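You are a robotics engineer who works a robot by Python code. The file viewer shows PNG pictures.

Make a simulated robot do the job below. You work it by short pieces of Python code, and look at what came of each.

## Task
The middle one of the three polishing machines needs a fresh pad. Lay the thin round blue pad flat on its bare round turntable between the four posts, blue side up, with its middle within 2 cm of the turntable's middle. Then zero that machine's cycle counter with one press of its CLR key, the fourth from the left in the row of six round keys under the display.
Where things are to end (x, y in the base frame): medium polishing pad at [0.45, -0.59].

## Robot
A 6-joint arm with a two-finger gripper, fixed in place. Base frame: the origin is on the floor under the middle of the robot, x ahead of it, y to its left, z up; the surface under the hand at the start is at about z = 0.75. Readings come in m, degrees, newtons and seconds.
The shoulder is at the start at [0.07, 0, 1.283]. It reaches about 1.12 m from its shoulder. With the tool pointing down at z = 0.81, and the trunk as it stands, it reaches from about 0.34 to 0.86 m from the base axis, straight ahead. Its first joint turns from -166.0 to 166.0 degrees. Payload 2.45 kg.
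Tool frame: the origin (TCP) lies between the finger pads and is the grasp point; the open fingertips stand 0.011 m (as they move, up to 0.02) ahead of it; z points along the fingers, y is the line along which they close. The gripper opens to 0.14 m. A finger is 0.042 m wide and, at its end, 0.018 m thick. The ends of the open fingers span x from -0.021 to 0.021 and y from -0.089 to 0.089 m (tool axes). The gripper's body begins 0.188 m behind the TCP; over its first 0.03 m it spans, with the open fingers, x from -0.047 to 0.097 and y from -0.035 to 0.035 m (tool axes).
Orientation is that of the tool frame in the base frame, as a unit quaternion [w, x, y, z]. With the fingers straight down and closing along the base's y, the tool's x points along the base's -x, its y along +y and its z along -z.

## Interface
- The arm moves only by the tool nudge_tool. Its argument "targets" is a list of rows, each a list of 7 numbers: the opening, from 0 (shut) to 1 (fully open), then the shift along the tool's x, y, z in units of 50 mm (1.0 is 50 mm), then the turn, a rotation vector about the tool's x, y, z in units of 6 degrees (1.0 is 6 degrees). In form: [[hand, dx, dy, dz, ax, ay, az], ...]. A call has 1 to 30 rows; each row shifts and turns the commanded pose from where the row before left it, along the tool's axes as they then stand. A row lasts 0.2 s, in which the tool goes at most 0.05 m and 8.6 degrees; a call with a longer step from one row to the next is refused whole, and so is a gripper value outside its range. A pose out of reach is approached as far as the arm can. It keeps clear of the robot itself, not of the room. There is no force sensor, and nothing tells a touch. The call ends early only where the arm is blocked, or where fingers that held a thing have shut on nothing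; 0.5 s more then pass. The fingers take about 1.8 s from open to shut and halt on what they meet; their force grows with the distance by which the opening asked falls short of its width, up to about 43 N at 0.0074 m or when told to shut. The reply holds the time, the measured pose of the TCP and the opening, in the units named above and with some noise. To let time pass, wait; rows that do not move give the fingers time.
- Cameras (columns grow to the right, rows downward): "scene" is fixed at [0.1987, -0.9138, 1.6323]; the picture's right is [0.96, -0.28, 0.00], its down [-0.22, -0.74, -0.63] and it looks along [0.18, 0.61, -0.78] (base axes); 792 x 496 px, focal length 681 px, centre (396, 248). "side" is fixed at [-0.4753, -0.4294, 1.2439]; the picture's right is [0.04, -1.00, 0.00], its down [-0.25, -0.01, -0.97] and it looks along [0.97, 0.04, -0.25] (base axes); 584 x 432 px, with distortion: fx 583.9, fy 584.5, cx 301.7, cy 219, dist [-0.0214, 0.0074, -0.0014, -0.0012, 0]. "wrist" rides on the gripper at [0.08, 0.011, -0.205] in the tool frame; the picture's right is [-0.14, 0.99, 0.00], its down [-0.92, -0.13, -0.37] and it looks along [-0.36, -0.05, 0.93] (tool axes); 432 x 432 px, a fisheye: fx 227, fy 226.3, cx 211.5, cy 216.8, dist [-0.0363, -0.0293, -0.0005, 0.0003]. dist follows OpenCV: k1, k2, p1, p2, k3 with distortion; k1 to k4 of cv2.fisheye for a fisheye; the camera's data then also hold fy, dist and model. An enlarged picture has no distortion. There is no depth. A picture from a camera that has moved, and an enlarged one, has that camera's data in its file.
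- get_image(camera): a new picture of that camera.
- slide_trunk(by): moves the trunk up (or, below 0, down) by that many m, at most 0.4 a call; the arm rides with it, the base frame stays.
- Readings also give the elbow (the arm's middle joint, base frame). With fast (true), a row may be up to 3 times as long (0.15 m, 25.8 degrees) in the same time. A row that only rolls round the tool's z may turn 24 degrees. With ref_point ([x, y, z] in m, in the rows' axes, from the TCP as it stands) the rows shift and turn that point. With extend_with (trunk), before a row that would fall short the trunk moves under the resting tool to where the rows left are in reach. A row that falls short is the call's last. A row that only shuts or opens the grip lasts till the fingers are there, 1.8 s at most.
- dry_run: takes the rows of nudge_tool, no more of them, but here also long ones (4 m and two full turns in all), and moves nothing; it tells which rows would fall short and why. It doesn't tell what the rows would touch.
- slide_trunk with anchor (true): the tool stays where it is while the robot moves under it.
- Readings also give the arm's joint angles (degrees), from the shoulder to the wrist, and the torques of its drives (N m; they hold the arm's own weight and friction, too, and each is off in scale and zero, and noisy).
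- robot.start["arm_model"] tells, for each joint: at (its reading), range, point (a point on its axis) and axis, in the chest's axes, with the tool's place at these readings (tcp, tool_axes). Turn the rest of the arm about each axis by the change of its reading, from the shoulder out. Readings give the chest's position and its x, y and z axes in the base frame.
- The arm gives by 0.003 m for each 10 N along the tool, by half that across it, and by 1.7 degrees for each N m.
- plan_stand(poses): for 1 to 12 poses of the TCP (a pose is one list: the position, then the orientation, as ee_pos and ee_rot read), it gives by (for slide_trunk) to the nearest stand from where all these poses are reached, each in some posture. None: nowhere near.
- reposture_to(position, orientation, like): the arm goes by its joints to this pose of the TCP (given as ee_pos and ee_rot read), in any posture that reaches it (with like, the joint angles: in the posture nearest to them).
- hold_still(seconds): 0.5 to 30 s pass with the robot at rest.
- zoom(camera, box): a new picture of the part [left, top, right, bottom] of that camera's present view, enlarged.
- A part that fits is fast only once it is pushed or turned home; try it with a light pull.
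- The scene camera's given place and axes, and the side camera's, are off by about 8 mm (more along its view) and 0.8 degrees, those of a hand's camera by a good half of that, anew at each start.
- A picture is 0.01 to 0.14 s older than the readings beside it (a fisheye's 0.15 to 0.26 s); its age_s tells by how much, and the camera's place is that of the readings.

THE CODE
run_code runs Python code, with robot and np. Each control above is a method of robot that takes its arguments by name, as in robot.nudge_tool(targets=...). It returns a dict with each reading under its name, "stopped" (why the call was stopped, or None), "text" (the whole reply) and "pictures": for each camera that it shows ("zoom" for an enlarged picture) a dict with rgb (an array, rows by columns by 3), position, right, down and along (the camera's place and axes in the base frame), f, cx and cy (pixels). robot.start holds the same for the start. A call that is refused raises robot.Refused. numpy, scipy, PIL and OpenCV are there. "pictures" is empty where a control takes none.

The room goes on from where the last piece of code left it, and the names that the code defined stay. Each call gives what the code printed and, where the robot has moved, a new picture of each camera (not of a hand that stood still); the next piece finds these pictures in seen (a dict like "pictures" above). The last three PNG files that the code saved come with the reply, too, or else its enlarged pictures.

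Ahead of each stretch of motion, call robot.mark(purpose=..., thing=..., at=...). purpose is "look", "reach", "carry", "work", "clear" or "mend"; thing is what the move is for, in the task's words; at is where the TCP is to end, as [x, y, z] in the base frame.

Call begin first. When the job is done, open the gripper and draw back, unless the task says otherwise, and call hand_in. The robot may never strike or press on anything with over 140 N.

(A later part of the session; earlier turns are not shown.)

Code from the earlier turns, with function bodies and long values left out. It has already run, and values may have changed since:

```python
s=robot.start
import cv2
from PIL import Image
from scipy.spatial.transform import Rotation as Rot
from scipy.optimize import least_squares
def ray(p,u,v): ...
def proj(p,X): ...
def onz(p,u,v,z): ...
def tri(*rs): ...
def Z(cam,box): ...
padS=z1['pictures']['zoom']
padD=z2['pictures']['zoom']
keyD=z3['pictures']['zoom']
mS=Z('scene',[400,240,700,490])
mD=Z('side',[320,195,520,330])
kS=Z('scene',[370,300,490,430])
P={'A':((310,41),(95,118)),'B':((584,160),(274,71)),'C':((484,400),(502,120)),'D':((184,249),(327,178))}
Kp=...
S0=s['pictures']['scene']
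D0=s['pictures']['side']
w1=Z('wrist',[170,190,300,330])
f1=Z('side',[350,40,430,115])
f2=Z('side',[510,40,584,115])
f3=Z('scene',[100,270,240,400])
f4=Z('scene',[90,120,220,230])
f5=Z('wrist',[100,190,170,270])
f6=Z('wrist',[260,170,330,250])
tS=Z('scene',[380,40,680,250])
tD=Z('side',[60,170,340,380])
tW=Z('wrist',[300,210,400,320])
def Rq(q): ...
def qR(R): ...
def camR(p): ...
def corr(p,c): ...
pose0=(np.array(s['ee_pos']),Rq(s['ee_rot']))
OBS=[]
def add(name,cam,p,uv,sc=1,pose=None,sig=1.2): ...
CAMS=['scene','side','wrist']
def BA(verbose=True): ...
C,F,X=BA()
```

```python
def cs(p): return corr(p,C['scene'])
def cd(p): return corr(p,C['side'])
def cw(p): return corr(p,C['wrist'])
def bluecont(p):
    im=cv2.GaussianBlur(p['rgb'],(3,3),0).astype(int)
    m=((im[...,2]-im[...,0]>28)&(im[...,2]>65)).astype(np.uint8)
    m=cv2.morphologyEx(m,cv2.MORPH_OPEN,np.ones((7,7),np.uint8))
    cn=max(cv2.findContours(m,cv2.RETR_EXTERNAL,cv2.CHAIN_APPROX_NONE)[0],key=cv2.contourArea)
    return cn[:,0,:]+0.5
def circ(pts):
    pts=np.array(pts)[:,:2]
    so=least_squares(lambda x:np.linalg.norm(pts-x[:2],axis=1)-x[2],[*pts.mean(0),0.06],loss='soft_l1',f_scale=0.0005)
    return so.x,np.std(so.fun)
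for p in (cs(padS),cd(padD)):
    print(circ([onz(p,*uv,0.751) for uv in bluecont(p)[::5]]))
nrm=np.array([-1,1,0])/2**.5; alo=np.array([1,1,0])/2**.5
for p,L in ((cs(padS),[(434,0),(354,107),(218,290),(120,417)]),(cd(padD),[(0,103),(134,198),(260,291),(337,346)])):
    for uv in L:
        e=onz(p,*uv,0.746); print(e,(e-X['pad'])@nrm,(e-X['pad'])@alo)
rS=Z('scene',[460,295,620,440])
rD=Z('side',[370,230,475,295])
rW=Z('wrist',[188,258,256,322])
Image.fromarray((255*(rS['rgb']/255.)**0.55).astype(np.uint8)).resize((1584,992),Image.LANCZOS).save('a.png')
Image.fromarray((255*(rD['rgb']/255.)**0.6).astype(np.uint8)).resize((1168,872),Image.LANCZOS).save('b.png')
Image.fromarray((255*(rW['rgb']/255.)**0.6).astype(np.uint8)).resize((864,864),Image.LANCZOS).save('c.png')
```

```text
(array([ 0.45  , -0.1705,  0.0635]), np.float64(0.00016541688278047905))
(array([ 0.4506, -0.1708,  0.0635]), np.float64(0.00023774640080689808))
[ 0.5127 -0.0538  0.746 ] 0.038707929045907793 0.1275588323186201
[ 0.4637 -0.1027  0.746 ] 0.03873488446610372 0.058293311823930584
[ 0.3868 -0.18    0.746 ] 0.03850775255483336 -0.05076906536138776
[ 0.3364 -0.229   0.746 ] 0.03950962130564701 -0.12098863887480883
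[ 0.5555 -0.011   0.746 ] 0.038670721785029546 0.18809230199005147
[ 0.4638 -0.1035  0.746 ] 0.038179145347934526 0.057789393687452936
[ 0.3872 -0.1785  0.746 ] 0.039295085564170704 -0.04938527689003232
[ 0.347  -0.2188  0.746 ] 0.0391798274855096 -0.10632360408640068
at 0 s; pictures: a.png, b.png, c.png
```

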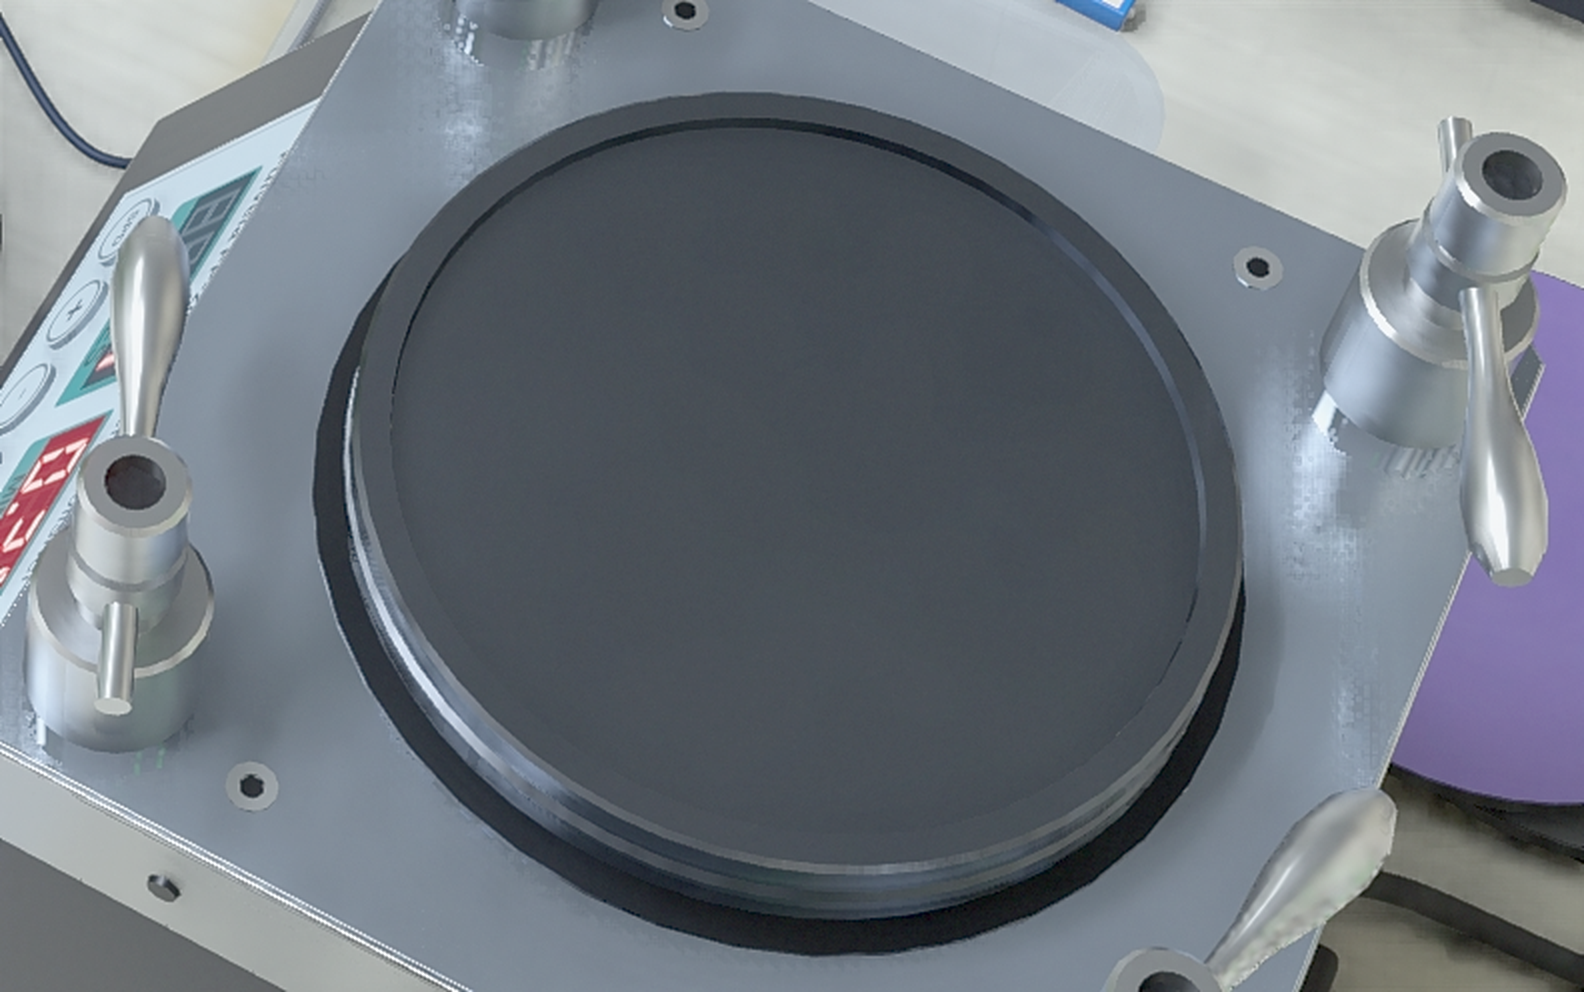

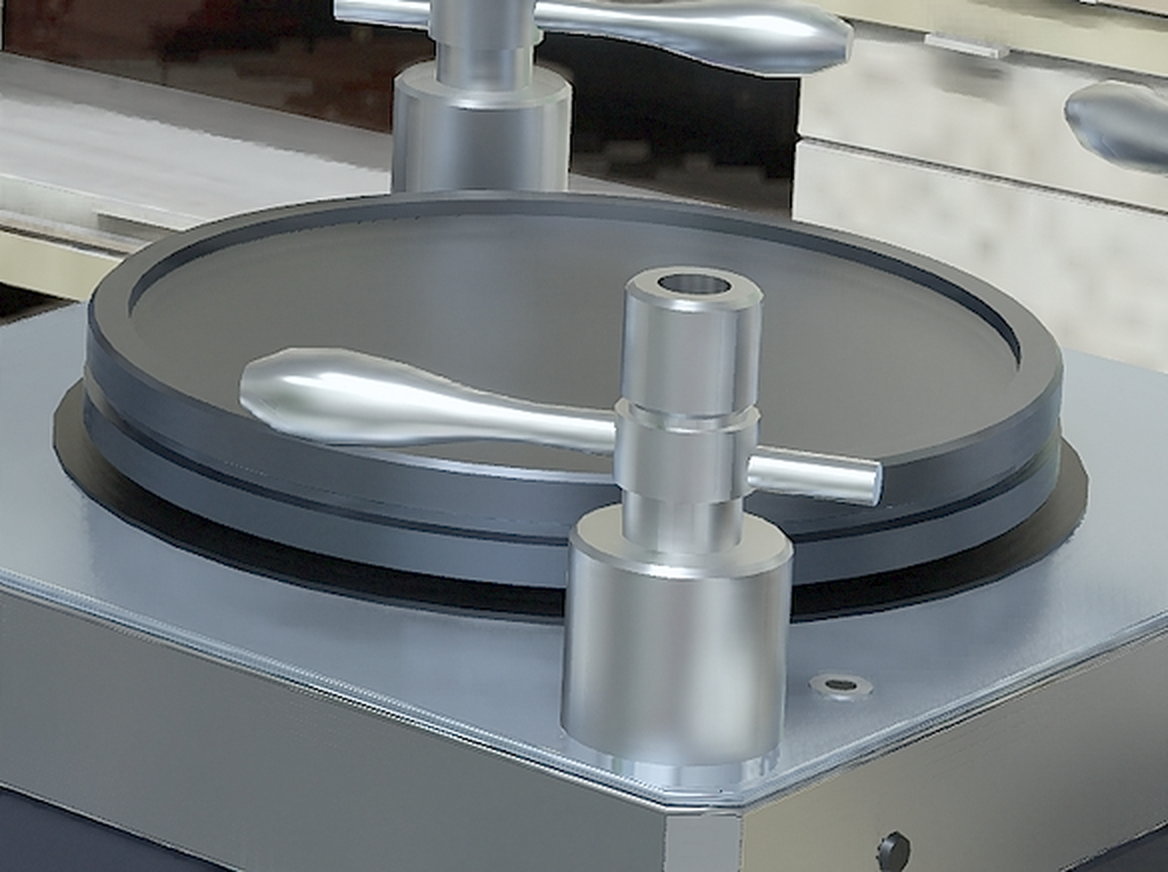

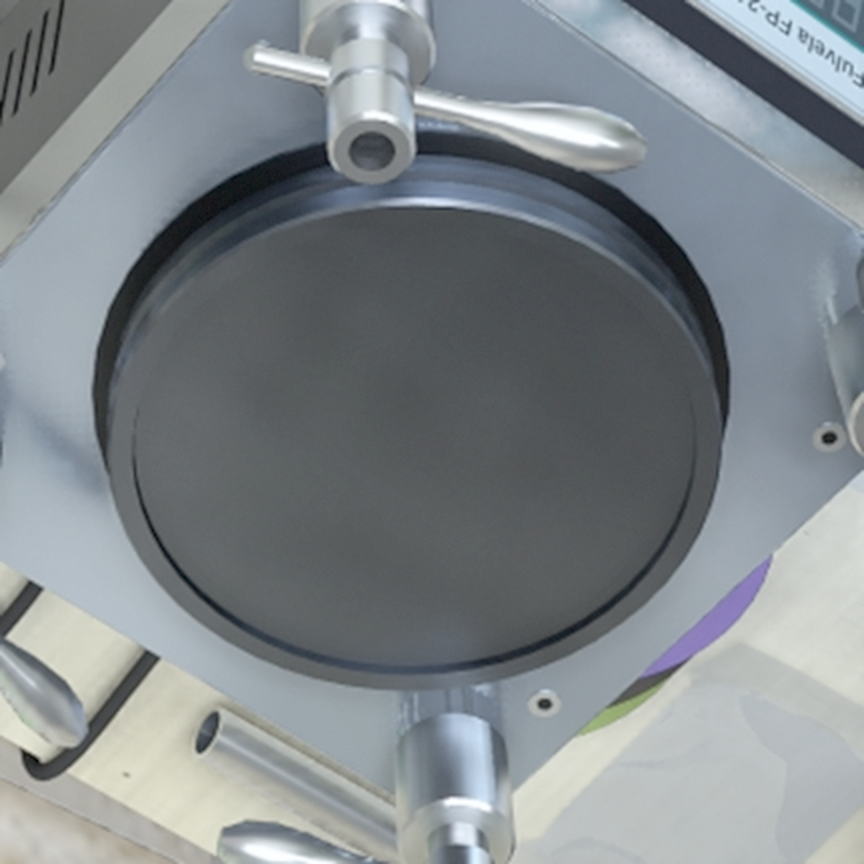

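```python
inS=[(392,410),(420,303),(500,196),(600,140),(730,118),(880,141),(1000,193),(1120,300),(1195,435),(1206,520),(1180,650),(1100,750)]
outS=[(400,255),(520,148),(735,92),(900,117),(1060,196),(1180,330),(1243,510)]
inD=[(129,305),(180,252),(330,213),(520,200),(720,212),(900,252),(1000,310),(1020,355)]
inW=[(133,450),(160,555),(250,635),(420,675),(570,637),(660,560),(697,440)]
def fitc():
    def r(x):
        out=[]
        for p,L in ((cs(rS),inS),(cd(rD),inD),(cw(rW),inW)):
            for uv in L: out.append(np.linalg.norm(onz(p,(uv[0]+.5)/2,(uv[1]+.5)/2,x[2])[:2]-x[:2])-x[3])
        return out
    so=least_squares(r,[0.454,-0.592,0.95,0.066],x_scale=0.01); return so.x,np.std(so.fun)
TT,e=fitc(); print(TT,e)
print('outer',[np.linalg.norm(onz(cs(rS),u/2,v/2,TT[2])[:2]-TT[:2]).round(4) for u,v in outS])
print('depth',15/2/rD['f']*1.05/0.96)
print('Dhandle end',tri(ray(cs(rS),155/2,222/2),ray(cd(rD),243/2,385/2),ray(cw(rW),645/2,150/2)))
print('Ahandle end',tri(ray(cs(mS),218,93),ray(cd(mD),114,182),ray(cw(w1),547/2,487/2)))
print('Bhandle end',tri(ray(cs(rS),1512/2,578/2),ray(cd(rD),850/2,43/2)))
# panel corners
pc=[tri(ray(cd(keyD),*a),ray(cw(w1),b[0]/2,b[1]/2)) for a,b in (((190,54),(556,440)),((467,157),(349,296)),((387,375),(391,179)),((115,244),(578,315)))]
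for x in pc: print(x)
# trunk silhouettes
for p,L in ((cs(S0),[(232,0),(243,50),(252,110),(257,140),(245,175),(222,215),(229,240)]),(cd(D0),[(57,205),(64,225),(68,250),(72,300),(80,370),(83,420)])):
    for uv in L:
        o,d=ray(p,*uv); t=-(o[:2]@d[:2])/(d[:2]@d[:2]); q=o+t*d; print(uv,q,np.linalg.norm(q[:2]))
def toolR(az,pitch,up=True,roll=0):
    a,p=np.radians([az,pitch]); z=np.array([np.cos(a)*np.cos(p),np.sin(a)*np.cos(p),-np.sin(p)])
    x=np.array([-np.sin(a),np.cos(a),0])*(1 if up else -1); y=np.cross(z,x)
    return np.stack([x,y,z],1)@Rot.from_euler('z',roll,degrees=True).as_matrix()
padc=np.array([0.4503,-0.1707,0.7485])
for pitch in (0,10,20,30):
  for az in (-45,-55,-65,-75):
    for up in (True,False):
        R=toolR(az,pitch,up); f=toolR(az,0)[:,2]
        p=padc+f*0.0635-R[:,2]*0.12
        r=robot.plan_stand(poses=[list(map(float,p))+qR(R)])
        print(pitch,az,up,r['text'][:150].replace('\n',' | '))
```

```text
[ 0.4538 -0.5928  0.9518  0.0656] 0.0007359797339304774
outer [np.float64(0.0722), np.float64(0.0713), np.float64(0.0713), np.float64(0.0714), np.float64(0.072), np.float64(0.0712), np.float64(0.0716)]
depth 0.0025400603808639114
Dhandle end (array([ 0.3631, -0.5328,  0.9707]), [0.0002331758217159486, 8.994772527331494e-05, 0.0003049687200546188])
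Ahandle end (array([ 0.3953, -0.4849,  0.9723]), [0.0003946643589965937, 0.00047190407220325747, 0.0007363305630396561])
Bhandle end (array([ 0.545 , -0.6513,  0.971 ]), [0.0001822191003430094, 0.00018221910034316307])
(array([ 0.4321, -0.4641,  0.8858]), [0.0004609677785091816, 0.00046096777850919115])
(array([ 0.3286, -0.5652,  0.8862]), [3.3696310292532964e-05, 3.369631029245695e-05])
(array([ 0.2978, -0.5339,  0.8123]), [0.0002858530235211783, 0.00028585302352145527])
(array([ 0.3986, -0.4335,  0.8144]), [9.160568505133313e-05, 9.160568505121717e-05])
(232, 0) [ 0.2138 -0.0044  1.0894] 0.2138687538041587
(243, 50) [ 0.215  -0.0047  1.0066] 0.21503938652710836
(252, 110) [ 0.21   -0.0034  0.8914] 0.21001892496691482
(257, 140) [ 0.208  -0.0029  0.8259] 0.2079938500565592
(245, 175) [0.1744 0.004  0.7438] 0.1744511231664204
(222, 215) [0.1149 0.0101 0.6468] 0.11532290562643312
(229, 240) [0.1141 0.0101 0.572 ] 0.11454036385828546
(57, 205) [ 0.0781 -0.1635  1.1157] 0.18118540017864954
(64, 225) [ 0.0788 -0.1681  1.0949] 0.18565326641628754
(68, 250) [ 0.079  -0.1693  1.0685] 0.1868659960339087
(72, 300) [ 0.0788 -0.1679  1.014 ] 0.18547031618089574
(80, 370) [ 0.0788 -0.1681  0.9333] 0.18570444423748236
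(83, 420) [ 0.0784 -0.1654  0.8723] 0.18304666275419795
0 -45 True by: 0.0
0 -45 False by: 0.0
0 -55 True by: 0.0
0 -55 False by: 0.0
0 -65 True by: 0.0
0 -65 False by: 0.0
0 -75 True by: 0.0
0 -75 False by: 0.0
10 -45 True by: 0.1
10 -45 False by: 0.1
10 -55 True by: 0.0
10 -55 False by: 0.0
10 -65 True by: 0.0
10 -65 False by: 0.0
10 -75 True by: 0.0
10 -75 False by: 0.0
20 -45 True by: None
20 -45 False by: None
20 -55 True by: 0.0
20 -55 False by: 0.0
20 -65 True by: 0.0
20 -65 False by: 0.0
20 -75 True by: 0.0
20 -75 False by: 0.0
30 -45 True by: None
30 -45 False by: None
30 -55 True by: 0.0
30 -55 False by: 0.0
30 -65 True by: 0.0
30 -65 False by: 0.0
30 -75 True by: 0.0
30 -75 False by: 0.0
at 0 s; pictures: scene, wrist, side
```

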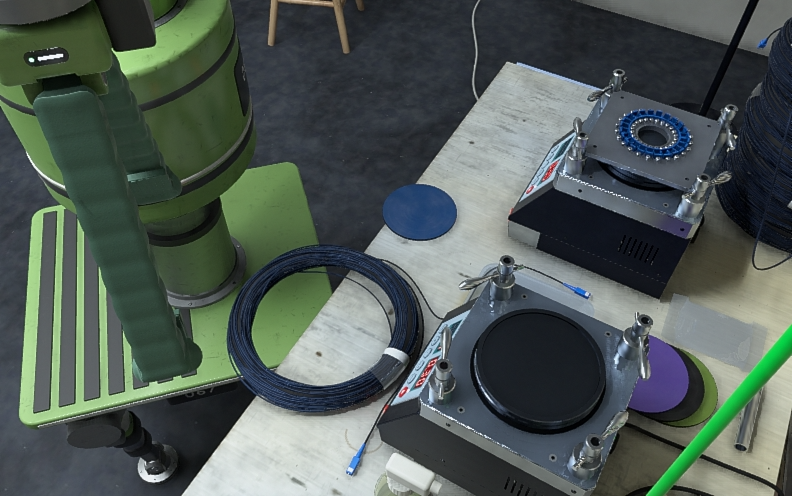

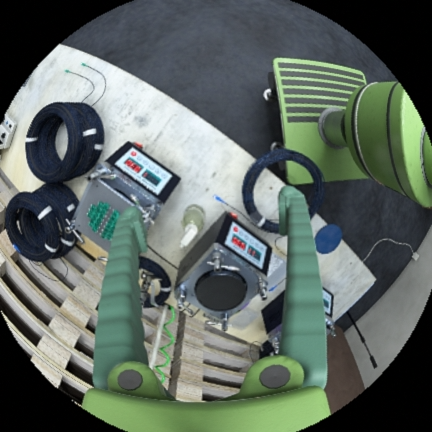

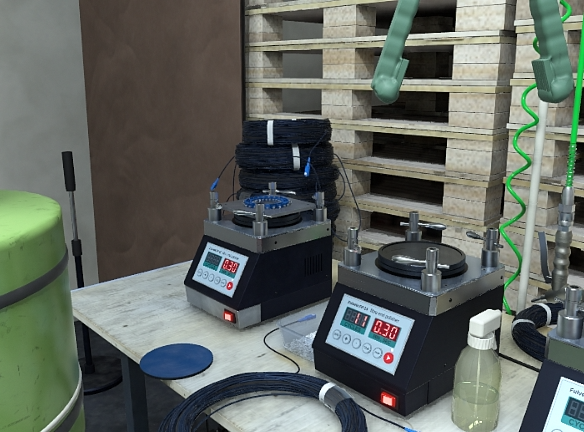

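```python
AM=s['arm_model']; q0=np.array(AM['at']); AX=np.array(AM['axis']); PT=np.array(AM['point']); RG=np.array(AM['range'])
chest0=np.array(s['chest position'])
def FK(q,h=0,full=False):
    R=np.eye(3);t=np.zeros(3);pts=[]
    for i in range(7):
        pts.append(R@PT[i]+t+chest0+[0,0,h])
        if i==2: continue
        Ri=Rot.from_rotvec(AX[i]/np.linalg.norm(AX[i])*np.radians(q[i]-q0[i])).as_matrix()
        t=t+R@(PT[i]-Ri@PT[i]); R=R@Ri
    p=R@np.array(AM['tcp'])+t+chest0+[0,0,h]; Rt=R@np.array(AM['tool_axes']).T
    return (p,Rt,np.array(pts)) if full else (p,Rt)
ID=[0,1,3,4,5,6]
def IK(p,R,seed,h=0):
    def r(x):
        q=np.zeros(7);q[ID]=x;a,b=FK(q,h)
        return np.r_[(a-p)*3,Rot.from_matrix(b.T@R).as_rotvec()]
    so=least_squares(r,np.array(seed,float)[ID],method='lm'); q=np.zeros(7);q[ID]=so.x
    return q,np.linalg.norm(so.fun)
def allIK(p,R,h=0):
    w=p-R[:,2]*0.32-chest0-[0.03,0,h]; a=-np.degrees(np.arctan2(w[1],w[0])); out=[]
    for j5 in (-90,90):
        for j7 in (-90,90):
            q,e=IK(p,R,[a,80,100,0,0,0,0][:2]+[0,100,j5,70,j7],h); q=(q+180)%360-180
            if e<1e-4 and q[3]>0:
                q2=q.copy();q2[4]+=180;q2[5]*=-1;q2[6]+=180;q2=(q2+180)%360-180
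                return sorted([q,q2],key=lambda q:-q[5])
    return []
np.set_printoptions(precision=4,suppress=True,linewidth=200)
for h in (0,0.06,0.12):
 for pitch in (0,10):
  for az in (-45,-55,-65):
    R=toolR(az,pitch); f=toolR(az,0)[:,2]; p=padc+f*0.0635-R[:,2]*0.125
    print('pick',h,pitch,az,[q.round(0) for q in allIK(p,R,h)],(p-R[:,2]*0.32).round(3))
ttc=np.array([0.4538,-0.5925,0.9493])
for h in (0,0.12):
 for pitch in (15,30,45):
  for az in (-55,-65,-125):
    R=toolR(az,pitch); f=toolR(az,0)[:,2]; p=ttc+f*0.0635-R[:,2]*0.125
    print('place',h,pitch,az,[q.round(0) for q in allIK(p,R,h)],(p-R[:,2]*0.32).round(3))
for h in (0,0.12):
 for pitch in (31,45):
  for az in (-20,-45,-70):
    R=toolR(az,pitch); p=X['CLR']-R[:,2]*0.02
    print('key',h,pitch,az,[q.round(0) for q in allIK(p,R,h)],(p-R[:,2]*0.32).round(3))
```

```text
pick 0 0 -45 [array([-42., 115.,   0., 104., -93.,  92., -51.]), array([-42., 115.,   0., 104.,  87., -92., 129.])] [0.181 0.099 0.748]
pick 0 0 -55 [array([-41., 110.,   0., 100., -85.,  87., -59.]), array([-41., 110.,   0., 100.,  95., -87., 121.])] [0.231 0.142 0.748]
pick 0 0 -65 [array([-38., 107.,   0.,  94., -77.,  85., -69.]), array([-38., 107.,   0.,  94., 103., -85., 111.])] [0.289 0.175 0.748]
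pick 0 10 -45 [array([ -39.,  106.,    0.,  118., -101.,   87.,  -46.]), array([-39., 106.,   0., 118.,  79., -87., 134.])] [0.185 0.094 0.826]
pick 0 10 -55 [array([-39., 101.,   0., 114., -92.,  79., -54.]), array([-39., 101.,   0., 114.,  88., -79., 126.])] [0.235 0.136 0.826]
pick 0 10 -65 [array([-37.,  97.,   0., 108., -83.,  76., -64.]), array([-37.,  97.,   0., 108.,  97., -76., 116.])] [0.292 0.169 0.826]
pick 0.06 0 -45 [array([-42., 122.,   0.,  92., -93.,  92., -56.]), array([-42., 122.,   0.,  92.,  87., -92., 124.])] [0.181 0.099 0.748]
pick 0.06 0 -55 [array([-41., 118.,   0.,  88., -85.,  87., -64.]), array([-41., 118.,   0.,  88.,  95., -87., 116.])] [0.231 0.142 0.748]
pick 0.06 0 -65 [array([-38., 116.,   0.,  82., -77.,  86., -73.]), array([-38., 116.,   0.,  82., 103., -86., 107.])] [0.289 0.175 0.748]
pick 0.06 10 -45 [array([ -39.,  113.,    0.,  108., -101.,   86.,  -50.]), array([-39., 113.,   0., 108.,  79., -86., 130.])] [0.185 0.094 0.826]
pick 0.06 10 -55 [array([-39., 108.,   0., 103., -92.,  79., -58.]), array([-39., 108.,   0., 103.,  88., -79., 122.])] [0.235 0.136 0.826]
pick 0.06 10 -65 [array([-37., 105.,   0.,  98., -83.,  76., -67.]), array([-37., 105.,   0.,  98.,  97., -76., 113.])] [0.292 0.169 0.826]
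pick 0.12 0 -45 [array([-42., 130.,   0.,  79., -93.,  92., -62.]), array([-42., 130.,   0.,  79.,  87., -92., 118.])] [0.181 0.099 0.748]
pick 0.12 0 -55 [array([-41., 127.,   0.,  74., -84.,  88., -70.]), array([-41., 127.,   0.,  74.,  96., -88., 110.])] [0.231 0.142 0.748]
pick 0.12 0 -65 [array([-38., 125.,   0.,  67., -77.,  87., -79.]), array([-38., 125.,   0.,  67., 103., -87., 101.])] [0.289 0.175 0.748]
pick 0.12 10 -45 [array([ -39.,  120.,    0.,   96., -101.,   85.,  -54.]), array([-39., 120.,   0.,  96.,  79., -85., 126.])] [0.185 0.094 0.826]
pick 0.12 10 -55 [array([-39., 116.,   0.,  92., -91.,  79., -62.]), array([-39., 116.,   0.,  92.,  89., -79., 118.])] [0.235 0.136 0.826]
pick 0.12 10 -65 [array([-37., 113.,   0.,  86., -82.,  77., -71.]), array([-37., 113.,   0.,  86.,  98., -77., 109.])] [0.292 0.169 0.826]
place 0 15 -55 [array([ 59.,  61.,   0., 131., 176.,  87., -91.]), array([ 59.,  61.,   0., 131.,  -4., -87.,  89.])] [ 0.244 -0.292  1.064]
place 0 15 -65 [array([  49.,   61.,    0.,  130., -164.,   86.,  -87.]), array([ 49.,  61.,   0., 130.,  16., -86.,  93.])] [ 0.299 -0.26   1.064]
place 0 15 -125 [array([  26.,   74.,    0.,   71.,  -74.,   83., -125.]), array([ 26.,  74.,   0.,  71., 106., -83.,  55.])] [ 0.664 -0.292  1.064]
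place 0 30 -55 [array([ 59.,  44.,   0., 132., 176.,  56., -90.]), array([ 59.,  44.,   0., 132.,  -4., -56.,  90.])] [ 0.269 -0.329  1.172]
place 0 30 -65 [array([  51.,   44.,    0.,  131., -165.,   56.,  -91.]), array([ 51.,  44.,   0., 131.,  15., -56.,  89.])] [ 0.318 -0.301  1.172]
place 0 30 -125 [array([  30.,   62.,    0.,   80.,  -67.,   70., -132.]), array([ 30.,  62.,   0.,  80., 113., -70.,  48.])] [ 0.638 -0.329  1.172]
place 0 45 -55 [array([ 58.,  35.,   0., 122., 174.,  22., -87.]), array([ 58.,  35.,   0., 122.,  -6., -22.,  93.])] [ 0.31  -0.387  1.264]
place 0 45 -65 [array([  53.,   35.,    0.,  122., -157.,   23., -103.]), array([ 53.,  35.,   0., 122.,  23., -23.,  77.])] [ 0.348 -0.365  1.264]
place 0 45 -125 [array([  36.,   52.,    0.,   82.,  -55.,   59., -146.]), array([ 36.,  52.,   0.,  82., 125., -59.,  34.])] [ 0.598 -0.387  1.264]
place 0.12 15 -55 [array([ 59.,  79.,   0., 118., 176.,  92., -91.]), array([ 59.,  79.,   0., 118.,  -4., -92.,  89.])] [ 0.244 -0.292  1.064]
place 0.12 15 -65 [array([  49.,   79.,    0.,  117., -164.,   91.,  -86.]), array([ 49.,  79.,   0., 117.,  16., -91.,  94.])] [ 0.299 -0.26   1.064]
place 0.12 15 -125 [array([  26.,   90.,    0.,   56.,  -74.,   82., -124.]), array([ 26.,  90.,   0.,  56., 106., -82.,  56.])] [ 0.664 -0.292  1.064]
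place 0.12 30 -55 [array([ 59.,  63.,   0., 124., 176.,  66., -90.]), array([ 59.,  63.,   0., 124.,  -4., -66.,  90.])] [ 0.269 -0.329  1.172]
place 0.12 30 -65 [array([  51.,   63.,    0.,  123., -166.,   65.,  -88.]), array([ 51.,  63.,   0., 123.,  14., -65.,  92.])] [ 0.318 -0.301  1.172]
place 0.12 30 -125 [array([  30.,   75.,    0.,   71.,  -69.,   68., -126.]), array([ 30.,  75.,   0.,  71., 111., -68.,  54.])] [ 0.638 -0.329  1.172]
place 0.12 45 -55 [array([ 58.,  51.,   0., 119., 176.,  35., -89.]), array([ 58.,  51.,   0., 119.,  -4., -35.,  91.])] [ 0.31  -0.387  1.264]
place 0.12 45 -65 [array([  53.,   51.,    0.,  118., -165.,   35.,  -94.]), array([ 53.,  51.,   0., 118.,  15., -35.,  86.])] [ 0.348 -0.365  1.264]
place 0.12 45 -125 [array([  36.,   64.,    0.,   79.,  -60.,   55., -137.]), array([ 36.,  64.,   0.,  79., 120., -55.,  43.])] [ 0.598 -0.387  1.264]
key 0 31 -20 [array([ 90.,  69.,   0., 117., 114.,  62., -97.]), array([ 90.,  69.,   0., 117., -66., -62.,  83.])] [ 0.073 -0.397  1.005]
key 0 31 -45 [array([  76.,   72.,    0.,  130.,  153.,   78., -101.]), array([ 76.,  72.,   0., 130., -27., -78.,  79.])] [ 0.141 -0.291  1.005]
key 0 31 -70 [array([  52.,   72.,    0.,  132., -164.,   82.,  -82.]), array([ 52.,  72.,   0., 132.,  16., -82.,  98.])] [ 0.247 -0.223  1.005]
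key 0 45 -20 [array([ 83.,  60.,   0., 120., 117.,  45., -90.]), array([ 83.,  60.,   0., 120., -63., -45.,  90.])] [ 0.121 -0.415  1.07 ]
key 0 45 -45 [array([ 72.,  60.,   0., 131., 157.,  55., -96.]), array([ 72.,  60.,   0., 131., -23., -55.,  84.])] [ 0.177 -0.327  1.07 ]
key 0 45 -70 [array([  54.,   60.,    0.,  133., -167.,   57.,  -86.]), array([ 54.,  60.,   0., 133.,  13., -57.,  94.])] [ 0.265 -0.271  1.07 ]
key 0.12 31 -20 [array([ 90.,  86.,   0., 103., 115.,  62., -99.]), array([ 90.,  86.,   0., 103., -65., -62.,  81.])] [ 0.073 -0.397  1.005]
key 0.12 31 -45 [array([  76.,   89.,    0.,  115.,  153.,   80., -102.]), array([ 76.,  89.,   0., 115., -27., -80.,  78.])] [ 0.141 -0.291  1.005]
key 0.12 31 -70 [array([  52.,   89.,    0.,  117., -164.,   84.,  -82.]), array([ 52.,  89.,   0., 117.,  16., -84.,  98.])] [ 0.247 -0.223  1.005]
key 0.12 45 -20 [array([ 83.,  77.,   0., 108., 121.,  48., -96.]), array([ 83.,  77.,   0., 108., -59., -48.,  84.])] [ 0.121 -0.415  1.07 ]
key 0.12 45 -45 [array([ 72.,  78.,   0., 118., 158.,  60., -98.]), array([ 72.,  78.,   0., 118., -22., -60.,  82.])] [ 0.177 -0.327  1.07 ]
key 0.12 45 -70 [array([  54.,   78.,    0.,  120., -168.,   63.,  -85.]), array([ 54.,  78.,   0., 120.,  12., -63.,  95.])] [ 0.265 -0.271  1.07 ]
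at 0 s; pictures: none, as the robot has not moved
```

```python
def showjoint(qa,qb,n=11):
    pa=FK(qa)[0];pb=FK(qb)[0];d=(pb-pa)/np.linalg.norm(pb-pa)
    for t in np.linspace(0,1,n):
        q=qa+(qb-qa)*t;p,R,pts=FK(q,0,True)
        print(round(t,2),p.round(3),'z',R[:,2].round(2),'dev',np.linalg.norm(np.cross(p-pa,d)).round(3),'wrist',pts[5].round(3),np.linalg.norm(pts[5][:2]-[0.035,0]).round(3),'edge',((p-padc)@nrm-0.0388).round(3))
for az,pitch,back,dz in ((-56,0,0.11,0.0),(-62,5,0.11,0.03),(-70,15,0.11,0.10)):
    R=toolR(az,pitch); p=padc-toolR(-53,0)[:,2]*back+[0,0,dz]
    q=allIK(p,R)[1]; print(p,q); showjoint(q0,q)
print(robot.reposture_to.__doc__, robot.dry_run.__doc__, robot.nudge_tool.__doc__)
```

```text
[ 0.3841 -0.0829  0.7485] [-53.309  109.8225   0.      99.2439 107.0208 -80.7505 117.673 ]
0.0 [ 0.113 -0.571  1.224] z [-0.  0. -1.] dev 0.0 wrist [ 0.113 -0.571  1.544] 0.576 edge -0.083
0.1 [ 0.314 -0.587  1.133] z [ 0.17 -0.05 -0.98] dev 0.184 wrist [ 0.258 -0.572  1.448] 0.614 edge -0.236
0.2 [ 0.495 -0.539  1.045] z [ 0.3  -0.06 -0.95] dev 0.318 wrist [ 0.398 -0.522  1.35 ] 0.635 edge -0.331
0.3 [ 0.632 -0.447  0.955] z [ 0.37 -0.07 -0.92] dev 0.395 wrist [ 0.512 -0.426  1.251] 0.64 edge -0.363
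0.4 [ 0.711 -0.332  0.861] z [ 0.39 -0.11 -0.92] dev 0.409 wrist [ 0.587 -0.298  1.154] 0.627 edge -0.337
0.5 [ 0.726 -0.218  0.77 ] z [ 0.35 -0.19 -0.91] dev 0.367 wrist [ 0.612 -0.156  1.063] 0.598 edge -0.267
0.6 [ 0.684 -0.128  0.693] z [ 0.3  -0.34 -0.89] dev 0.285 wrist [ 0.588 -0.02   0.978] 0.553 edge -0.174
0.7 [ 0.605 -0.075  0.644] z [ 0.27 -0.52 -0.81] dev 0.189 wrist [0.52  0.093 0.903] 0.494 edge -0.08
0.8 [ 0.515 -0.061  0.637] z [ 0.29 -0.72 -0.63] dev 0.108 wrist [0.421 0.169 0.839] 0.422 edge -0.007
0.9 [ 0.438 -0.073  0.674] z [ 0.4  -0.85 -0.35] dev 0.054 wrist [0.31  0.198 0.787] 0.339 edge 0.04
1.0 [ 0.384 -0.083  0.749] z [ 0.56 -0.83 -0.  ] dev 0.0 wrist [0.205 0.182 0.749] 0.249 edge 0.07
[ 0.3841 -0.0829  0.7785] [-50.2286 100.8596   0.     106.9856 107.5934 -75.3342 116.5397]
0.0 [ 0.113 -0.571  1.224] z [-0.  0. -1.] dev 0.0 wrist [ 0.113 -0.571  1.544] 0.576 edge -0.083
0.1 [ 0.309 -0.581  1.138] z [ 0.17 -0.04 -0.98] dev 0.176 wrist [ 0.254 -0.568  1.453] 0.609 edge -0.229
0.2 [ 0.484 -0.532  1.055] z [ 0.3  -0.04 -0.95] dev 0.306 wrist [ 0.388 -0.518  1.36 ] 0.627 edge -0.318
0.3 [ 0.617 -0.442  0.972] z [ 0.37 -0.05 -0.93] dev 0.379 wrist [ 0.498 -0.426  1.268] 0.63 edge -0.348
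0.4 [ 0.694 -0.331  0.885] z [ 0.38 -0.08 -0.92] dev 0.394 wrist [ 0.572 -0.304  1.179] 0.617 edge -0.324
0.5 [ 0.711 -0.221  0.8  ] z [ 0.35 -0.16 -0.92] dev 0.355 wrist [ 0.6   -0.169  1.095] 0.59 edge -0.259
0.6 [ 0.674 -0.132  0.726] z [ 0.28 -0.3  -0.91] dev 0.278 wrist [ 0.583 -0.036  1.018] 0.549 edge -0.17
0.7 [ 0.6   -0.078  0.679] z [ 0.23 -0.48 -0.84] dev 0.187 wrist [0.525 0.077 0.949] 0.496 edge -0.079
0.8 [ 0.513 -0.063  0.671] z [ 0.23 -0.69 -0.69] dev 0.108 wrist [0.438 0.158 0.89 ] 0.433 edge -0.007
0.9 [ 0.437 -0.072  0.706] z [ 0.32 -0.85 -0.43] dev 0.054 wrist [0.336 0.199 0.843] 0.36 edge 0.04
1.0 [ 0.384 -0.083  0.779] z [ 0.47 -0.88 -0.09] dev 0.0 wrist [0.234 0.198 0.806] 0.281 edge 0.07
[ 0.3841 -0.0829  0.8485] [-44.7482  82.5103   0.     122.2181 106.4442 -66.1512 114.5344]
0.0 [ 0.113 -0.571  1.224] z [-0.  0. -1.] dev 0.0 wrist [ 0.113 -0.571  1.544] 0.576 edge -0.083
0.1 [ 0.299 -0.57   1.147] z [ 0.17 -0.03 -0.99] dev 0.163 wrist [ 0.245 -0.56   1.463] 0.599 edge -0.214
0.2 [ 0.464 -0.518  1.076] z [ 0.29 -0.03 -0.96] dev 0.281 wrist [ 0.369 -0.509  1.382] 0.609 edge -0.294
0.3 [ 0.588 -0.43   1.006] z [ 0.37 -0.02 -0.93] dev 0.347 wrist [ 0.471 -0.422  1.303] 0.607 edge -0.32
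0.4 [ 0.662 -0.326  0.933] z [ 0.38 -0.05 -0.92] dev 0.362 wrist [ 0.541 -0.311  1.229] 0.593 edge -0.298
0.5 [ 0.682 -0.222  0.861] z [ 0.34 -0.11 -0.93] dev 0.329 wrist [ 0.572 -0.186  1.16 ] 0.569 edge -0.239
0.6 [ 0.653 -0.137  0.798] z [ 0.28 -0.23 -0.93] dev 0.261 wrist [ 0.565 -0.064  1.097] 0.534 edge -0.158
0.7 [ 0.589 -0.083  0.757] z [ 0.21 -0.4  -0.89] dev 0.18 wrist [0.523 0.045 1.042] 0.49 edge -0.075
0.8 [ 0.509 -0.064  0.748] z [ 0.17 -0.61 -0.78] dev 0.108 wrist [0.453 0.13  0.996] 0.438 edge -0.005
0.9 [ 0.436 -0.071  0.779] z [ 0.21 -0.8  -0.56] dev 0.054 wrist [0.368 0.185 0.959] 0.381 edge 0.042
1.0 [ 0.384 -0.083  0.849] z [ 0.33 -0.91 -0.26] dev 0.0 wrist [0.278 0.207 0.931] 0.32 edge 0.07
None None None
at 0 s; pictures: none, as the robot has not moved
```

```python
AXn=np.array([a/np.linalg.norm(a) if np.linalg.norm(a)>0 else a for a in AX])
def FKv(Q,h=0):
    n=len(Q);R=np.tile(np.eye(3),(n,1,1));t=np.zeros((n,3));pts=[]
    for i in range(7):
        pts.append(R@PT[i]+t+chest0+[0,0,h])
        if i==2: continue
        Ri=Rot.from_rotvec(np.outer(np.radians(Q[:,i]-q0[i]),AXn[i])).as_matrix()
        t=t+np.einsum('nij,nj->ni',R,PT[i]-Ri@PT[i]); R=R@Ri
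    return R@np.array(AM['tcp'])+t+chest0+[0,0,h],R@np.array(AM['tool_axes']).T,np.stack(pts,1)
Rpre=toolR(-55,0); ppre=padc-toolR(-53,0)[:,2]*0.108
qpre=allIK(ppre,Rpre)[1]
N=24
def trunkd(Pt):
    r=np.linalg.norm(Pt[:,:2]-[0.035,0],axis=1)-0.18; dz=np.maximum(0,np.maximum(0.80-Pt[:,2],Pt[:,2]-1.12))
    return np.where(r>0,np.hypot(r,dz),dz+r*0.2)
def cost(x):
    Q=np.zeros((N+1,7));Q[0]=q0;Q[-1]=qpre;Q[1:-1,ID]=x.reshape(-1,6)
    p,R,pts=FKv(Q); r=[]
    r.append(np.diff(p,axis=0).ravel()*10); r.append(np.diff(p,2,axis=0).ravel()*25)
    W=np.array([1,1,0,1,.7,.7,.5])
    r.append((np.radians(np.diff(Q,axis=0))*W).ravel()*2); r.append((np.radians(np.diff(Q,2,axis=0))*W).ravel()*6)
    tt=np.linspace(0,1,N+1); m=np.clip((1-tt)/0.2,0,1)
    for Pt in (pts[:,5],(pts[:,5]*0.7+pts[:,3]*0.3),p-R[:,:,2]*0.2,p-R[:,:,2]*0.2+R[:,:,0]*0.08):
        r.append(np.maximum(0,0.075+0.05*m-trunkd(Pt))*30)
    e=(p-padc)@nrm
    r.append(np.maximum(0,0.105+0.02*m-np.hypot(np.maximum(e,0),np.maximum(p[:,2]-0.80,0)))*40)
    r.append(np.maximum(0,Q[:,3]-138)*0.3); r.append(np.maximum(0,Q[:,1]-113)*0.3)
    return np.concatenate(r)
Qi=np.linspace(q0,qpre,N+1)
so=least_squares(cost,Qi[1:-1][:,ID].ravel(),max_nfev=80)
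Q1=Qi.copy();Q1[1:-1,ID]=so.x.reshape(-1,6)
p,R,pts=FKv(Q1)
for i in range(N+1): print(i,Q1[i].round(0),p[i].round(3),R[i][:,2].round(2),pts[i,5].round(2),trunkd(pts[i:i+1,5]).round(3),pts[i,3].round(2),((p[i]-padc)@nrm).round(3), np.degrees(Rot.from_matrix(R[max(i-1,0)].T@R[i]).magnitude()).round(1))
```

```text
0 [ 86.  23.   0.  88.  -0.  68. -86.] [ 0.113 -0.571  1.224] [-0.  0. -1.] [ 0.11 -0.57  1.54] [0.58] [ 0.09 -0.2   1.65] -0.044 0.0
1 [ 85.  23.   0.  94.   2.  66. -77.] [ 0.13  -0.538  1.188] [ 0.02  0.06 -1.  ] [ 0.12 -0.56  1.51] [0.546] [ 0.09 -0.2   1.65] -0.033 9.0
2 [ 83.  24.   0.  99.   4.  64. -69.] [ 0.146 -0.505  1.152] [ 0.04  0.12 -0.99] [ 0.13 -0.54  1.47] [0.511] [ 0.09 -0.2   1.65] -0.021 9.1
3 [ 82.  25.   0. 105.   5.  60. -60.] [ 0.162 -0.472  1.118] [ 0.06  0.17 -0.98] [ 0.14 -0.53  1.43] [0.475] [ 0.1  -0.21  1.64] -0.009 9.1
4 [ 81.  26.   0. 110.   8.  57. -52.] [ 0.178 -0.438  1.084] [ 0.08  0.22 -0.97] [ 0.15 -0.51  1.4 ] [0.438] [ 0.11 -0.21  1.64] 0.004 9.2
5 [ 79.  27.   0. 115.  10.  52. -43.] [ 0.193 -0.403  1.051] [ 0.09  0.25 -0.96] [ 0.16 -0.48  1.36] [0.401] [ 0.11 -0.22  1.63] 0.017 9.3
6 [ 77.  29.   0. 119.  12.  48. -35.] [ 0.208 -0.369  1.018] [ 0.1   0.28 -0.95] [ 0.18 -0.46  1.32] [0.364] [ 0.12 -0.23  1.63] 0.031 9.4
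7 [ 75.  31.   0. 123.  15.  43. -26.] [ 0.222 -0.335  0.987] [ 0.1   0.31 -0.95] [ 0.19 -0.43  1.29] [0.328] [ 0.14 -0.24  1.62] 0.045 9.5
8 [ 72.  33.   0. 127.  19.  37. -18.] [ 0.235 -0.302  0.958] [ 0.1   0.32 -0.94] [ 0.2  -0.4   1.26] [0.293] [ 0.15 -0.25  1.61] 0.059 9.6
9 [ 68.  36.   0. 131.  23.  31.  -9.] [ 0.248 -0.269  0.929] [ 0.08  0.32 -0.94] [ 0.22 -0.37  1.23] [0.261] [ 0.17 -0.26  1.6 ] 0.074 9.6
10 [ 64.  39.   0. 134.  27.  25.  -1.] [ 0.259 -0.238  0.902] [ 0.06  0.32 -0.95] [ 0.24 -0.34  1.2 ] [0.233] [ 0.2  -0.26  1.58] 0.088 9.6
11 [ 58.  42.   0. 136.  33.  19.   8.] [ 0.268 -0.21   0.876] [ 0.02  0.3  -0.95] [ 0.26 -0.31  1.18] [0.209] [ 0.23 -0.26  1.56] 0.101 9.6
12 [ 51.  45.   0. 138.  39.  13.  16.] [ 0.276 -0.186  0.852] [-0.03  0.26 -0.97] [ 0.29 -0.27  1.16] [0.192] [ 0.27 -0.25  1.55] 0.112 9.5
13 [ 43.  49.   0. 138.  46.   7.  25.] [ 0.285 -0.166  0.829] [-0.09  0.19 -0.98] [ 0.31 -0.23  1.14] [0.18] [ 0.32 -0.23  1.53] 0.12 9.4
14 [ 34.  52.   0. 138.  53.   0.  33.] [ 0.293 -0.151  0.808] [-0.14  0.1  -0.99] [ 0.34 -0.18  1.12] [0.174] [ 0.36 -0.2   1.51] 0.125 9.5
15 [ 25.  55.   0. 137.  61.  -7.  42.] [ 0.301 -0.14   0.789] [-0.19 -0.02 -0.98] [ 0.36 -0.13  1.1 ] [0.172] [ 0.4  -0.15  1.49] 0.127 9.8
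16 [ 14.  59.   0. 136.  68. -13.  51.] [ 0.309 -0.131  0.774] [-0.21 -0.17 -0.96] [ 0.38 -0.08  1.08] [0.171] [ 0.43 -0.09  1.46] 0.128 10.1
17 [  4.  63.   0. 134.  76. -20.  59.] [ 0.317 -0.123  0.761] [-0.21 -0.32 -0.92] [ 0.39 -0.02  1.06] [0.171] [ 0.46 -0.03  1.44] 0.128 10.6
18 [ -6.  68.   0. 131.  83. -27.  68.] [ 0.325 -0.117  0.751] [-0.18 -0.48 -0.86] [0.38 0.04 1.03] [0.169] [0.47 0.05 1.4 ] 0.127 11.1
19 [-16.  73.   0. 127.  89. -35.  76.] [ 0.334 -0.111  0.744] [-0.11 -0.63 -0.77] [0.37 0.09 0.99] [0.166] [0.46 0.12 1.36] 0.125 11.7
20 [-26.  79.   0. 123.  95. -43.  85.] [ 0.343 -0.106  0.74 ] [-0.01 -0.75 -0.66] [0.35 0.13 0.95] [0.159] [0.44 0.18 1.32] 0.121 12.5
21 [-34.  86.   0. 118. 100. -51.  93.] [ 0.354 -0.102  0.739] [ 0.12 -0.85 -0.52] [0.32 0.17 0.9 ] [0.147] [0.41 0.24 1.27] 0.117 13.3
22 [-42.  93.   0. 112. 103. -60. 102.] [ 0.365 -0.097  0.74 ] [ 0.27 -0.89 -0.36] [0.28 0.19 0.85] [0.129] [0.38 0.28 1.22] 0.112 14.0
23 [-48. 102.   0. 106. 105. -70. 110.] [ 0.376 -0.092  0.743] [ 0.42 -0.89 -0.18] [0.24 0.19 0.8 ] [0.101] [0.34 0.3  1.16] 0.108 14.8
24 [-53. 110.   0. 100. 106. -81. 119.] [ 0.385 -0.085  0.749] [ 0.57 -0.82 -0.  ] [0.2  0.18 0.75] [0.082] [0.3 0.3 1.1] 0.107 15.4
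at 0 s; pictures: none, as the robot has not moved
```

```python
coil=circ([onz(cs(S0),u,v,0.76) for u,v in [(228,335),(260,275),(325,245),(395,272),(424,325),(390,390),(320,415),(255,392)]]); print(coil)
cc=coil[0]
N=24; KX=12
def cost(x):
    Q=np.zeros((N+1,7));Q[0]=q0;Q[-1]=qpre;Q[1:-1,ID]=x.reshape(-1,6)
    p,R,pts=FKv(Q); r=[]
    r.append(np.diff(p,axis=0).ravel()*10); r.append(np.diff(p,2,axis=0).ravel()*40)
    W=np.array([1,1,0,1,.6,.6,.4])
    r.append((np.radians(np.diff(Q,axis=0))*W).ravel()*1.5); r.append((np.radians(np.diff(Q,2,axis=0))*W).ravel()*5)
    r.append(np.diff(R,axis=0).ravel()*1.5)
    tt=np.linspace(0,1,N+1); m=np.clip((1-tt)/0.2,0,1)
    for Pt in (pts[:,5],(pts[:,5]*0.7+pts[:,3]*0.3),p-R[:,:,2]*0.2,p-R[:,:,2]*0.2+R[:,:,0]*0.08):
        r.append(np.maximum(0,0.075+0.05*m-trunkd(Pt))*30)
    e=(p-padc)@nrm
    r.append(np.maximum(0,0.105+0.01*m-np.hypot(np.maximum(e,0),np.maximum(p[:,2]-0.77,0)))*40)
    r.append(np.maximum(0,0.11-np.hypot(np.maximum(np.linalg.norm(p[:,:2]-cc[:2],axis=1)-cc[2],0),np.maximum(p[:,2]-0.78,0)))*40)
    r.append(np.maximum(0,Q[:,3]-138)*0.3); r.append(np.maximum(0,Q[:,1]-113)*0.3)
    r.append(Q[KX-1:KX+2,4]*0.1); r.append((Q[KX-1:KX+2,5]-[7,0,-7])*0.1)
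    return np.concatenate(r)
so=least_squares(cost,Q1[1:-1][:,ID].ravel(),max_nfev=120)
Q1[1:-1,ID]=so.x.reshape(-1,6)
def showQ(Q):
    p,R,pts=FKv(Q)
    for i in range(len(Q)): print(i,Q[i].round(0),p[i].round(3),R[i][:,2].round(2),'w',pts[i,5].round(2),trunkd(pts[i:i+1,5]).round(3),'cam',trunkd((p[i]+R[i]@[0.1,0,-0.205])[None]).round(2),((p[i]-padc)@nrm).round(3), np.degrees(Rot.from_matrix(R[max(i-1,0)].T@R[i]).magnitude()).round(1),np.linalg.norm(p[i]-p[max(i-1,0)]).round(3))
from scipy.interpolate import CubicSpline
def retime(pf,dmax=0.045,amax=8.2,ease=(True,True)):
    u=np.linspace(0,1,601); p,R=pf(u)
    ds=np.maximum(np.linalg.norm(np.diff(p,axis=0),axis=1)/dmax,np.degrees(Rot.from_matrix(np.transpose(R[:-1],(0,2,1))@R[1:]).magnitude())/amax)+1e-9
    S=np.r_[0,np.cumsum(ds)]
    a=[0.45,0.8] if ease[0] else []; b=[0.75,0.4] if ease[1] else []
    n=max(0,int(np.ceil(S[-1]-sum(a)-sum(b)))); w=np.array(a+[1]*n+b); w=np.r_[0,np.cumsum(w)]/w.sum()
    return np.interp(w*S[-1],S,u)
sp=CubicSpline(np.linspace(0,1,N+1),Q1)
u=retime(lambda u:FKv(sp(u))[:2]); QA=sp(u); showQ(QA)
```

```text
(array([ 0.2472, -0.3567,  0.1439]), np.float64(0.0031155476261778845))
0 [ 86.  23.   0.  88.  -0.  68. -86.] [ 0.113 -0.571  1.224] [-0.  0. -1.] w [ 0.11 -0.57  1.54] [0.58] cam [0.5] -0.044 0.0 0.0
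1 [ 84.  23.   0.  91.  -1.  67. -82.] [ 0.121 -0.558  1.212] [-0.01  0.02 -1.  ] w [ 0.13 -0.56  1.53] [0.567] cam [0.48] -0.041 2.5 0.02
2 [ 82.  22.   0.  95.  -2.  65. -75.] [ 0.136 -0.535  1.19 ] [-0.03  0.04 -1.  ] w [ 0.15 -0.55  1.51] [0.544] cam [0.45] -0.035 4.3 0.035
3 [ 79.  22.   0. 100.  -3.  62. -67.] [ 0.155 -0.506  1.163] [-0.05  0.07 -1.  ] w [ 0.17 -0.53  1.48] [0.514] cam [0.41] -0.028 5.1 0.044
4 [ 76.  22.   0. 105.  -3.  59. -59.] [ 0.173 -0.476  1.136] [-0.08  0.09 -0.99] w [ 0.2  -0.5   1.45] [0.484] cam [0.37] -0.02 5.0 0.044
5 [ 73.  22.   0. 110.  -4.  55. -50.] [ 0.19  -0.447  1.109] [-0.09  0.1  -0.99] w [ 0.22 -0.48  1.43] [0.453] cam [0.33] -0.011 4.9 0.044
6 [ 69.  22.   0. 115.  -4.  51. -41.] [ 0.208 -0.417  1.083] [-0.11  0.11 -0.99] w [ 0.24 -0.45  1.4 ] [0.423] cam [0.29] -0.003 4.8 0.044
7 [ 66.  23.   0. 119.  -5.  47. -33.] [ 0.225 -0.387  1.056] [-0.12  0.12 -0.99] w [ 0.26 -0.43  1.37] [0.394] cam [0.26] 0.006 4.8 0.044
8 [ 62.  24.   0. 123.  -5.  43. -24.] [ 0.242 -0.356  1.03 ] [-0.13  0.12 -0.98] w [ 0.28 -0.4   1.34] [0.364] cam [0.22] 0.016 4.8 0.044
9 [ 58.  26.   0. 126.  -4.  38. -15.] [ 0.259 -0.326  1.003] [-0.13  0.12 -0.98] w [ 0.3  -0.36  1.32] [0.336] cam [0.19] 0.026 4.9 0.044
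10 [ 53.  28.   0. 129.  -4.  33.  -6.] [ 0.275 -0.295  0.977] [-0.13  0.12 -0.98] w [ 0.32 -0.33  1.29] [0.309] cam [0.16] 0.036 5.0 0.044
11 [ 49.  31.   0. 132.  -3.  27.   4.] [ 0.291 -0.264  0.951] [-0.13  0.11 -0.98] w [ 0.33 -0.3   1.27] [0.283] cam [0.13] 0.047 5.1 0.044
12 [ 44.  34.   0. 134.  -3.  21.  13.] [ 0.306 -0.232  0.924] [-0.13  0.1  -0.99] w [ 0.35 -0.26  1.24] [0.258] cam [0.12] 0.059 5.3 0.044
13 [ 38.  37.   0. 136.  -2.  15.  23.] [ 0.32  -0.201  0.897] [-0.12  0.08 -0.99] w [ 0.36 -0.23  1.21] [0.235] cam [0.11] 0.07 5.6 0.044
14 [ 33.  41.   0. 137.  -1.   8.  33.] [ 0.335 -0.17   0.869] [-0.1   0.06 -0.99] w [ 0.37 -0.19  1.19] [0.214] cam [0.11] 0.082 5.9 0.044
15 [ 27.  46.   0. 138.  -0.   2.  44.] [ 0.348 -0.14   0.841] [-0.08  0.04 -1.  ] w [ 0.37 -0.15  1.16] [0.196] cam [0.12] 0.094 5.8 0.044
16 [ 21.  50.   0. 138.   2.  -6.  55.] [ 0.362 -0.111  0.812] [-0.05  0.01 -1.  ] w [ 0.38 -0.12  1.13] [0.181] cam [0.13] 0.105 6.9 0.043
17 [ 15.  54.   0. 138.   9. -12.  61.] [ 0.372 -0.092  0.791] [-0.02 -0.03 -1.  ] w [ 0.38 -0.08  1.11] [0.172] cam [0.15] 0.111 8.0 0.031
18 [  9.  57.   0. 138.  17. -18.  66.] [ 0.38  -0.078  0.774] [ 0.02 -0.09 -1.  ] w [ 0.37 -0.05  1.09] [0.162] cam [0.17] 0.115 8.0 0.022
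19 [  3.  60.   0. 138.  25. -24.  71.] [ 0.387 -0.069  0.762] [ 0.06 -0.18 -0.98] w [ 0.37 -0.01  1.08] [0.153] cam [0.18] 0.117 8.0 0.017
20 [ -4.  64.   0. 137.  34. -30.  76.] [ 0.392 -0.064  0.753] [ 0.1  -0.27 -0.96] w [0.36 0.02 1.06] [0.145] cam [0.19] 0.117 8.0 0.012
21 [-11.  67.   0. 136.  42. -35.  81.] [ 0.395 -0.06   0.746] [ 0.15 -0.37 -0.92] w [0.35 0.06 1.04] [0.139] cam [0.2] 0.117 8.0 0.008
22 [-18.  70.   0. 135.  51. -40.  86.] [ 0.398 -0.059  0.742] [ 0.2  -0.46 -0.87] w [0.34 0.09 1.02] [0.133] cam [0.2] 0.116 8.0 0.005
23 [-24.  74.   0. 132.  59. -44.  90.] [ 0.399 -0.059  0.739] [ 0.25 -0.54 -0.8 ] w [0.32 0.11 1.  ] [0.127] cam [0.2] 0.115 8.0 0.003
24 [-30.  78.   0. 130.  66. -48.  94.] [ 0.4   -0.06   0.737] [ 0.3  -0.61 -0.73] w [0.3  0.14 0.97] [0.122] cam [0.21] 0.114 8.0 0.002
25 [-35.  82.   0. 127.  74. -52.  98.] [ 0.4   -0.062  0.736] [ 0.35 -0.68 -0.65] w [0.29 0.15 0.94] [0.116] cam [0.2] 0.113 8.0 0.002
26 [-40.  86.   0. 123.  80. -56. 102.] [ 0.399 -0.065  0.737] [ 0.4  -0.73 -0.56] w [0.27 0.17 0.91] [0.11] cam [0.2] 0.111 8.0 0.003
27 [-44.  91.   0. 119.  87. -60. 105.] [ 0.398 -0.068  0.738] [ 0.44 -0.77 -0.46] w [0.26 0.18 0.88] [0.104] cam [0.2] 0.11 8.0 0.004
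28 [-47.  95.   0. 115.  93. -64. 108.] [ 0.396 -0.072  0.74 ] [ 0.48 -0.8  -0.35] w [0.24 0.18 0.85] [0.097] cam [0.19] 0.108 8.0 0.005
29 [-50. 100.   0. 111.  98. -69. 112.] [ 0.393 -0.076  0.742] [ 0.51 -0.82 -0.25] w [0.23 0.19 0.82] [0.089] cam [0.19] 0.107 8.0 0.005
30 [-52. 104.   0. 106. 102. -74. 115.] [ 0.39  -0.08   0.745] [ 0.54 -0.83 -0.13] w [0.22 0.19 0.79] [0.08] cam [0.18] 0.107 8.0 0.006
31 [-53. 108.   0. 102. 105. -79. 117.] [ 0.387 -0.083  0.747] [ 0.56 -0.83 -0.05] w [0.21 0.18 0.76] [0.079] cam [0.18] 0.107 6.0 0.005
32 [-53. 110.   0. 100. 106. -81. 119.] [ 0.385 -0.085  0.749] [ 0.57 -0.82 -0.  ] w [0.2  0.18 0.75] [0.082] cam [0.17] 0.107 3.2 0.003
at 0 s; pictures: none, as the robot has not moved
```

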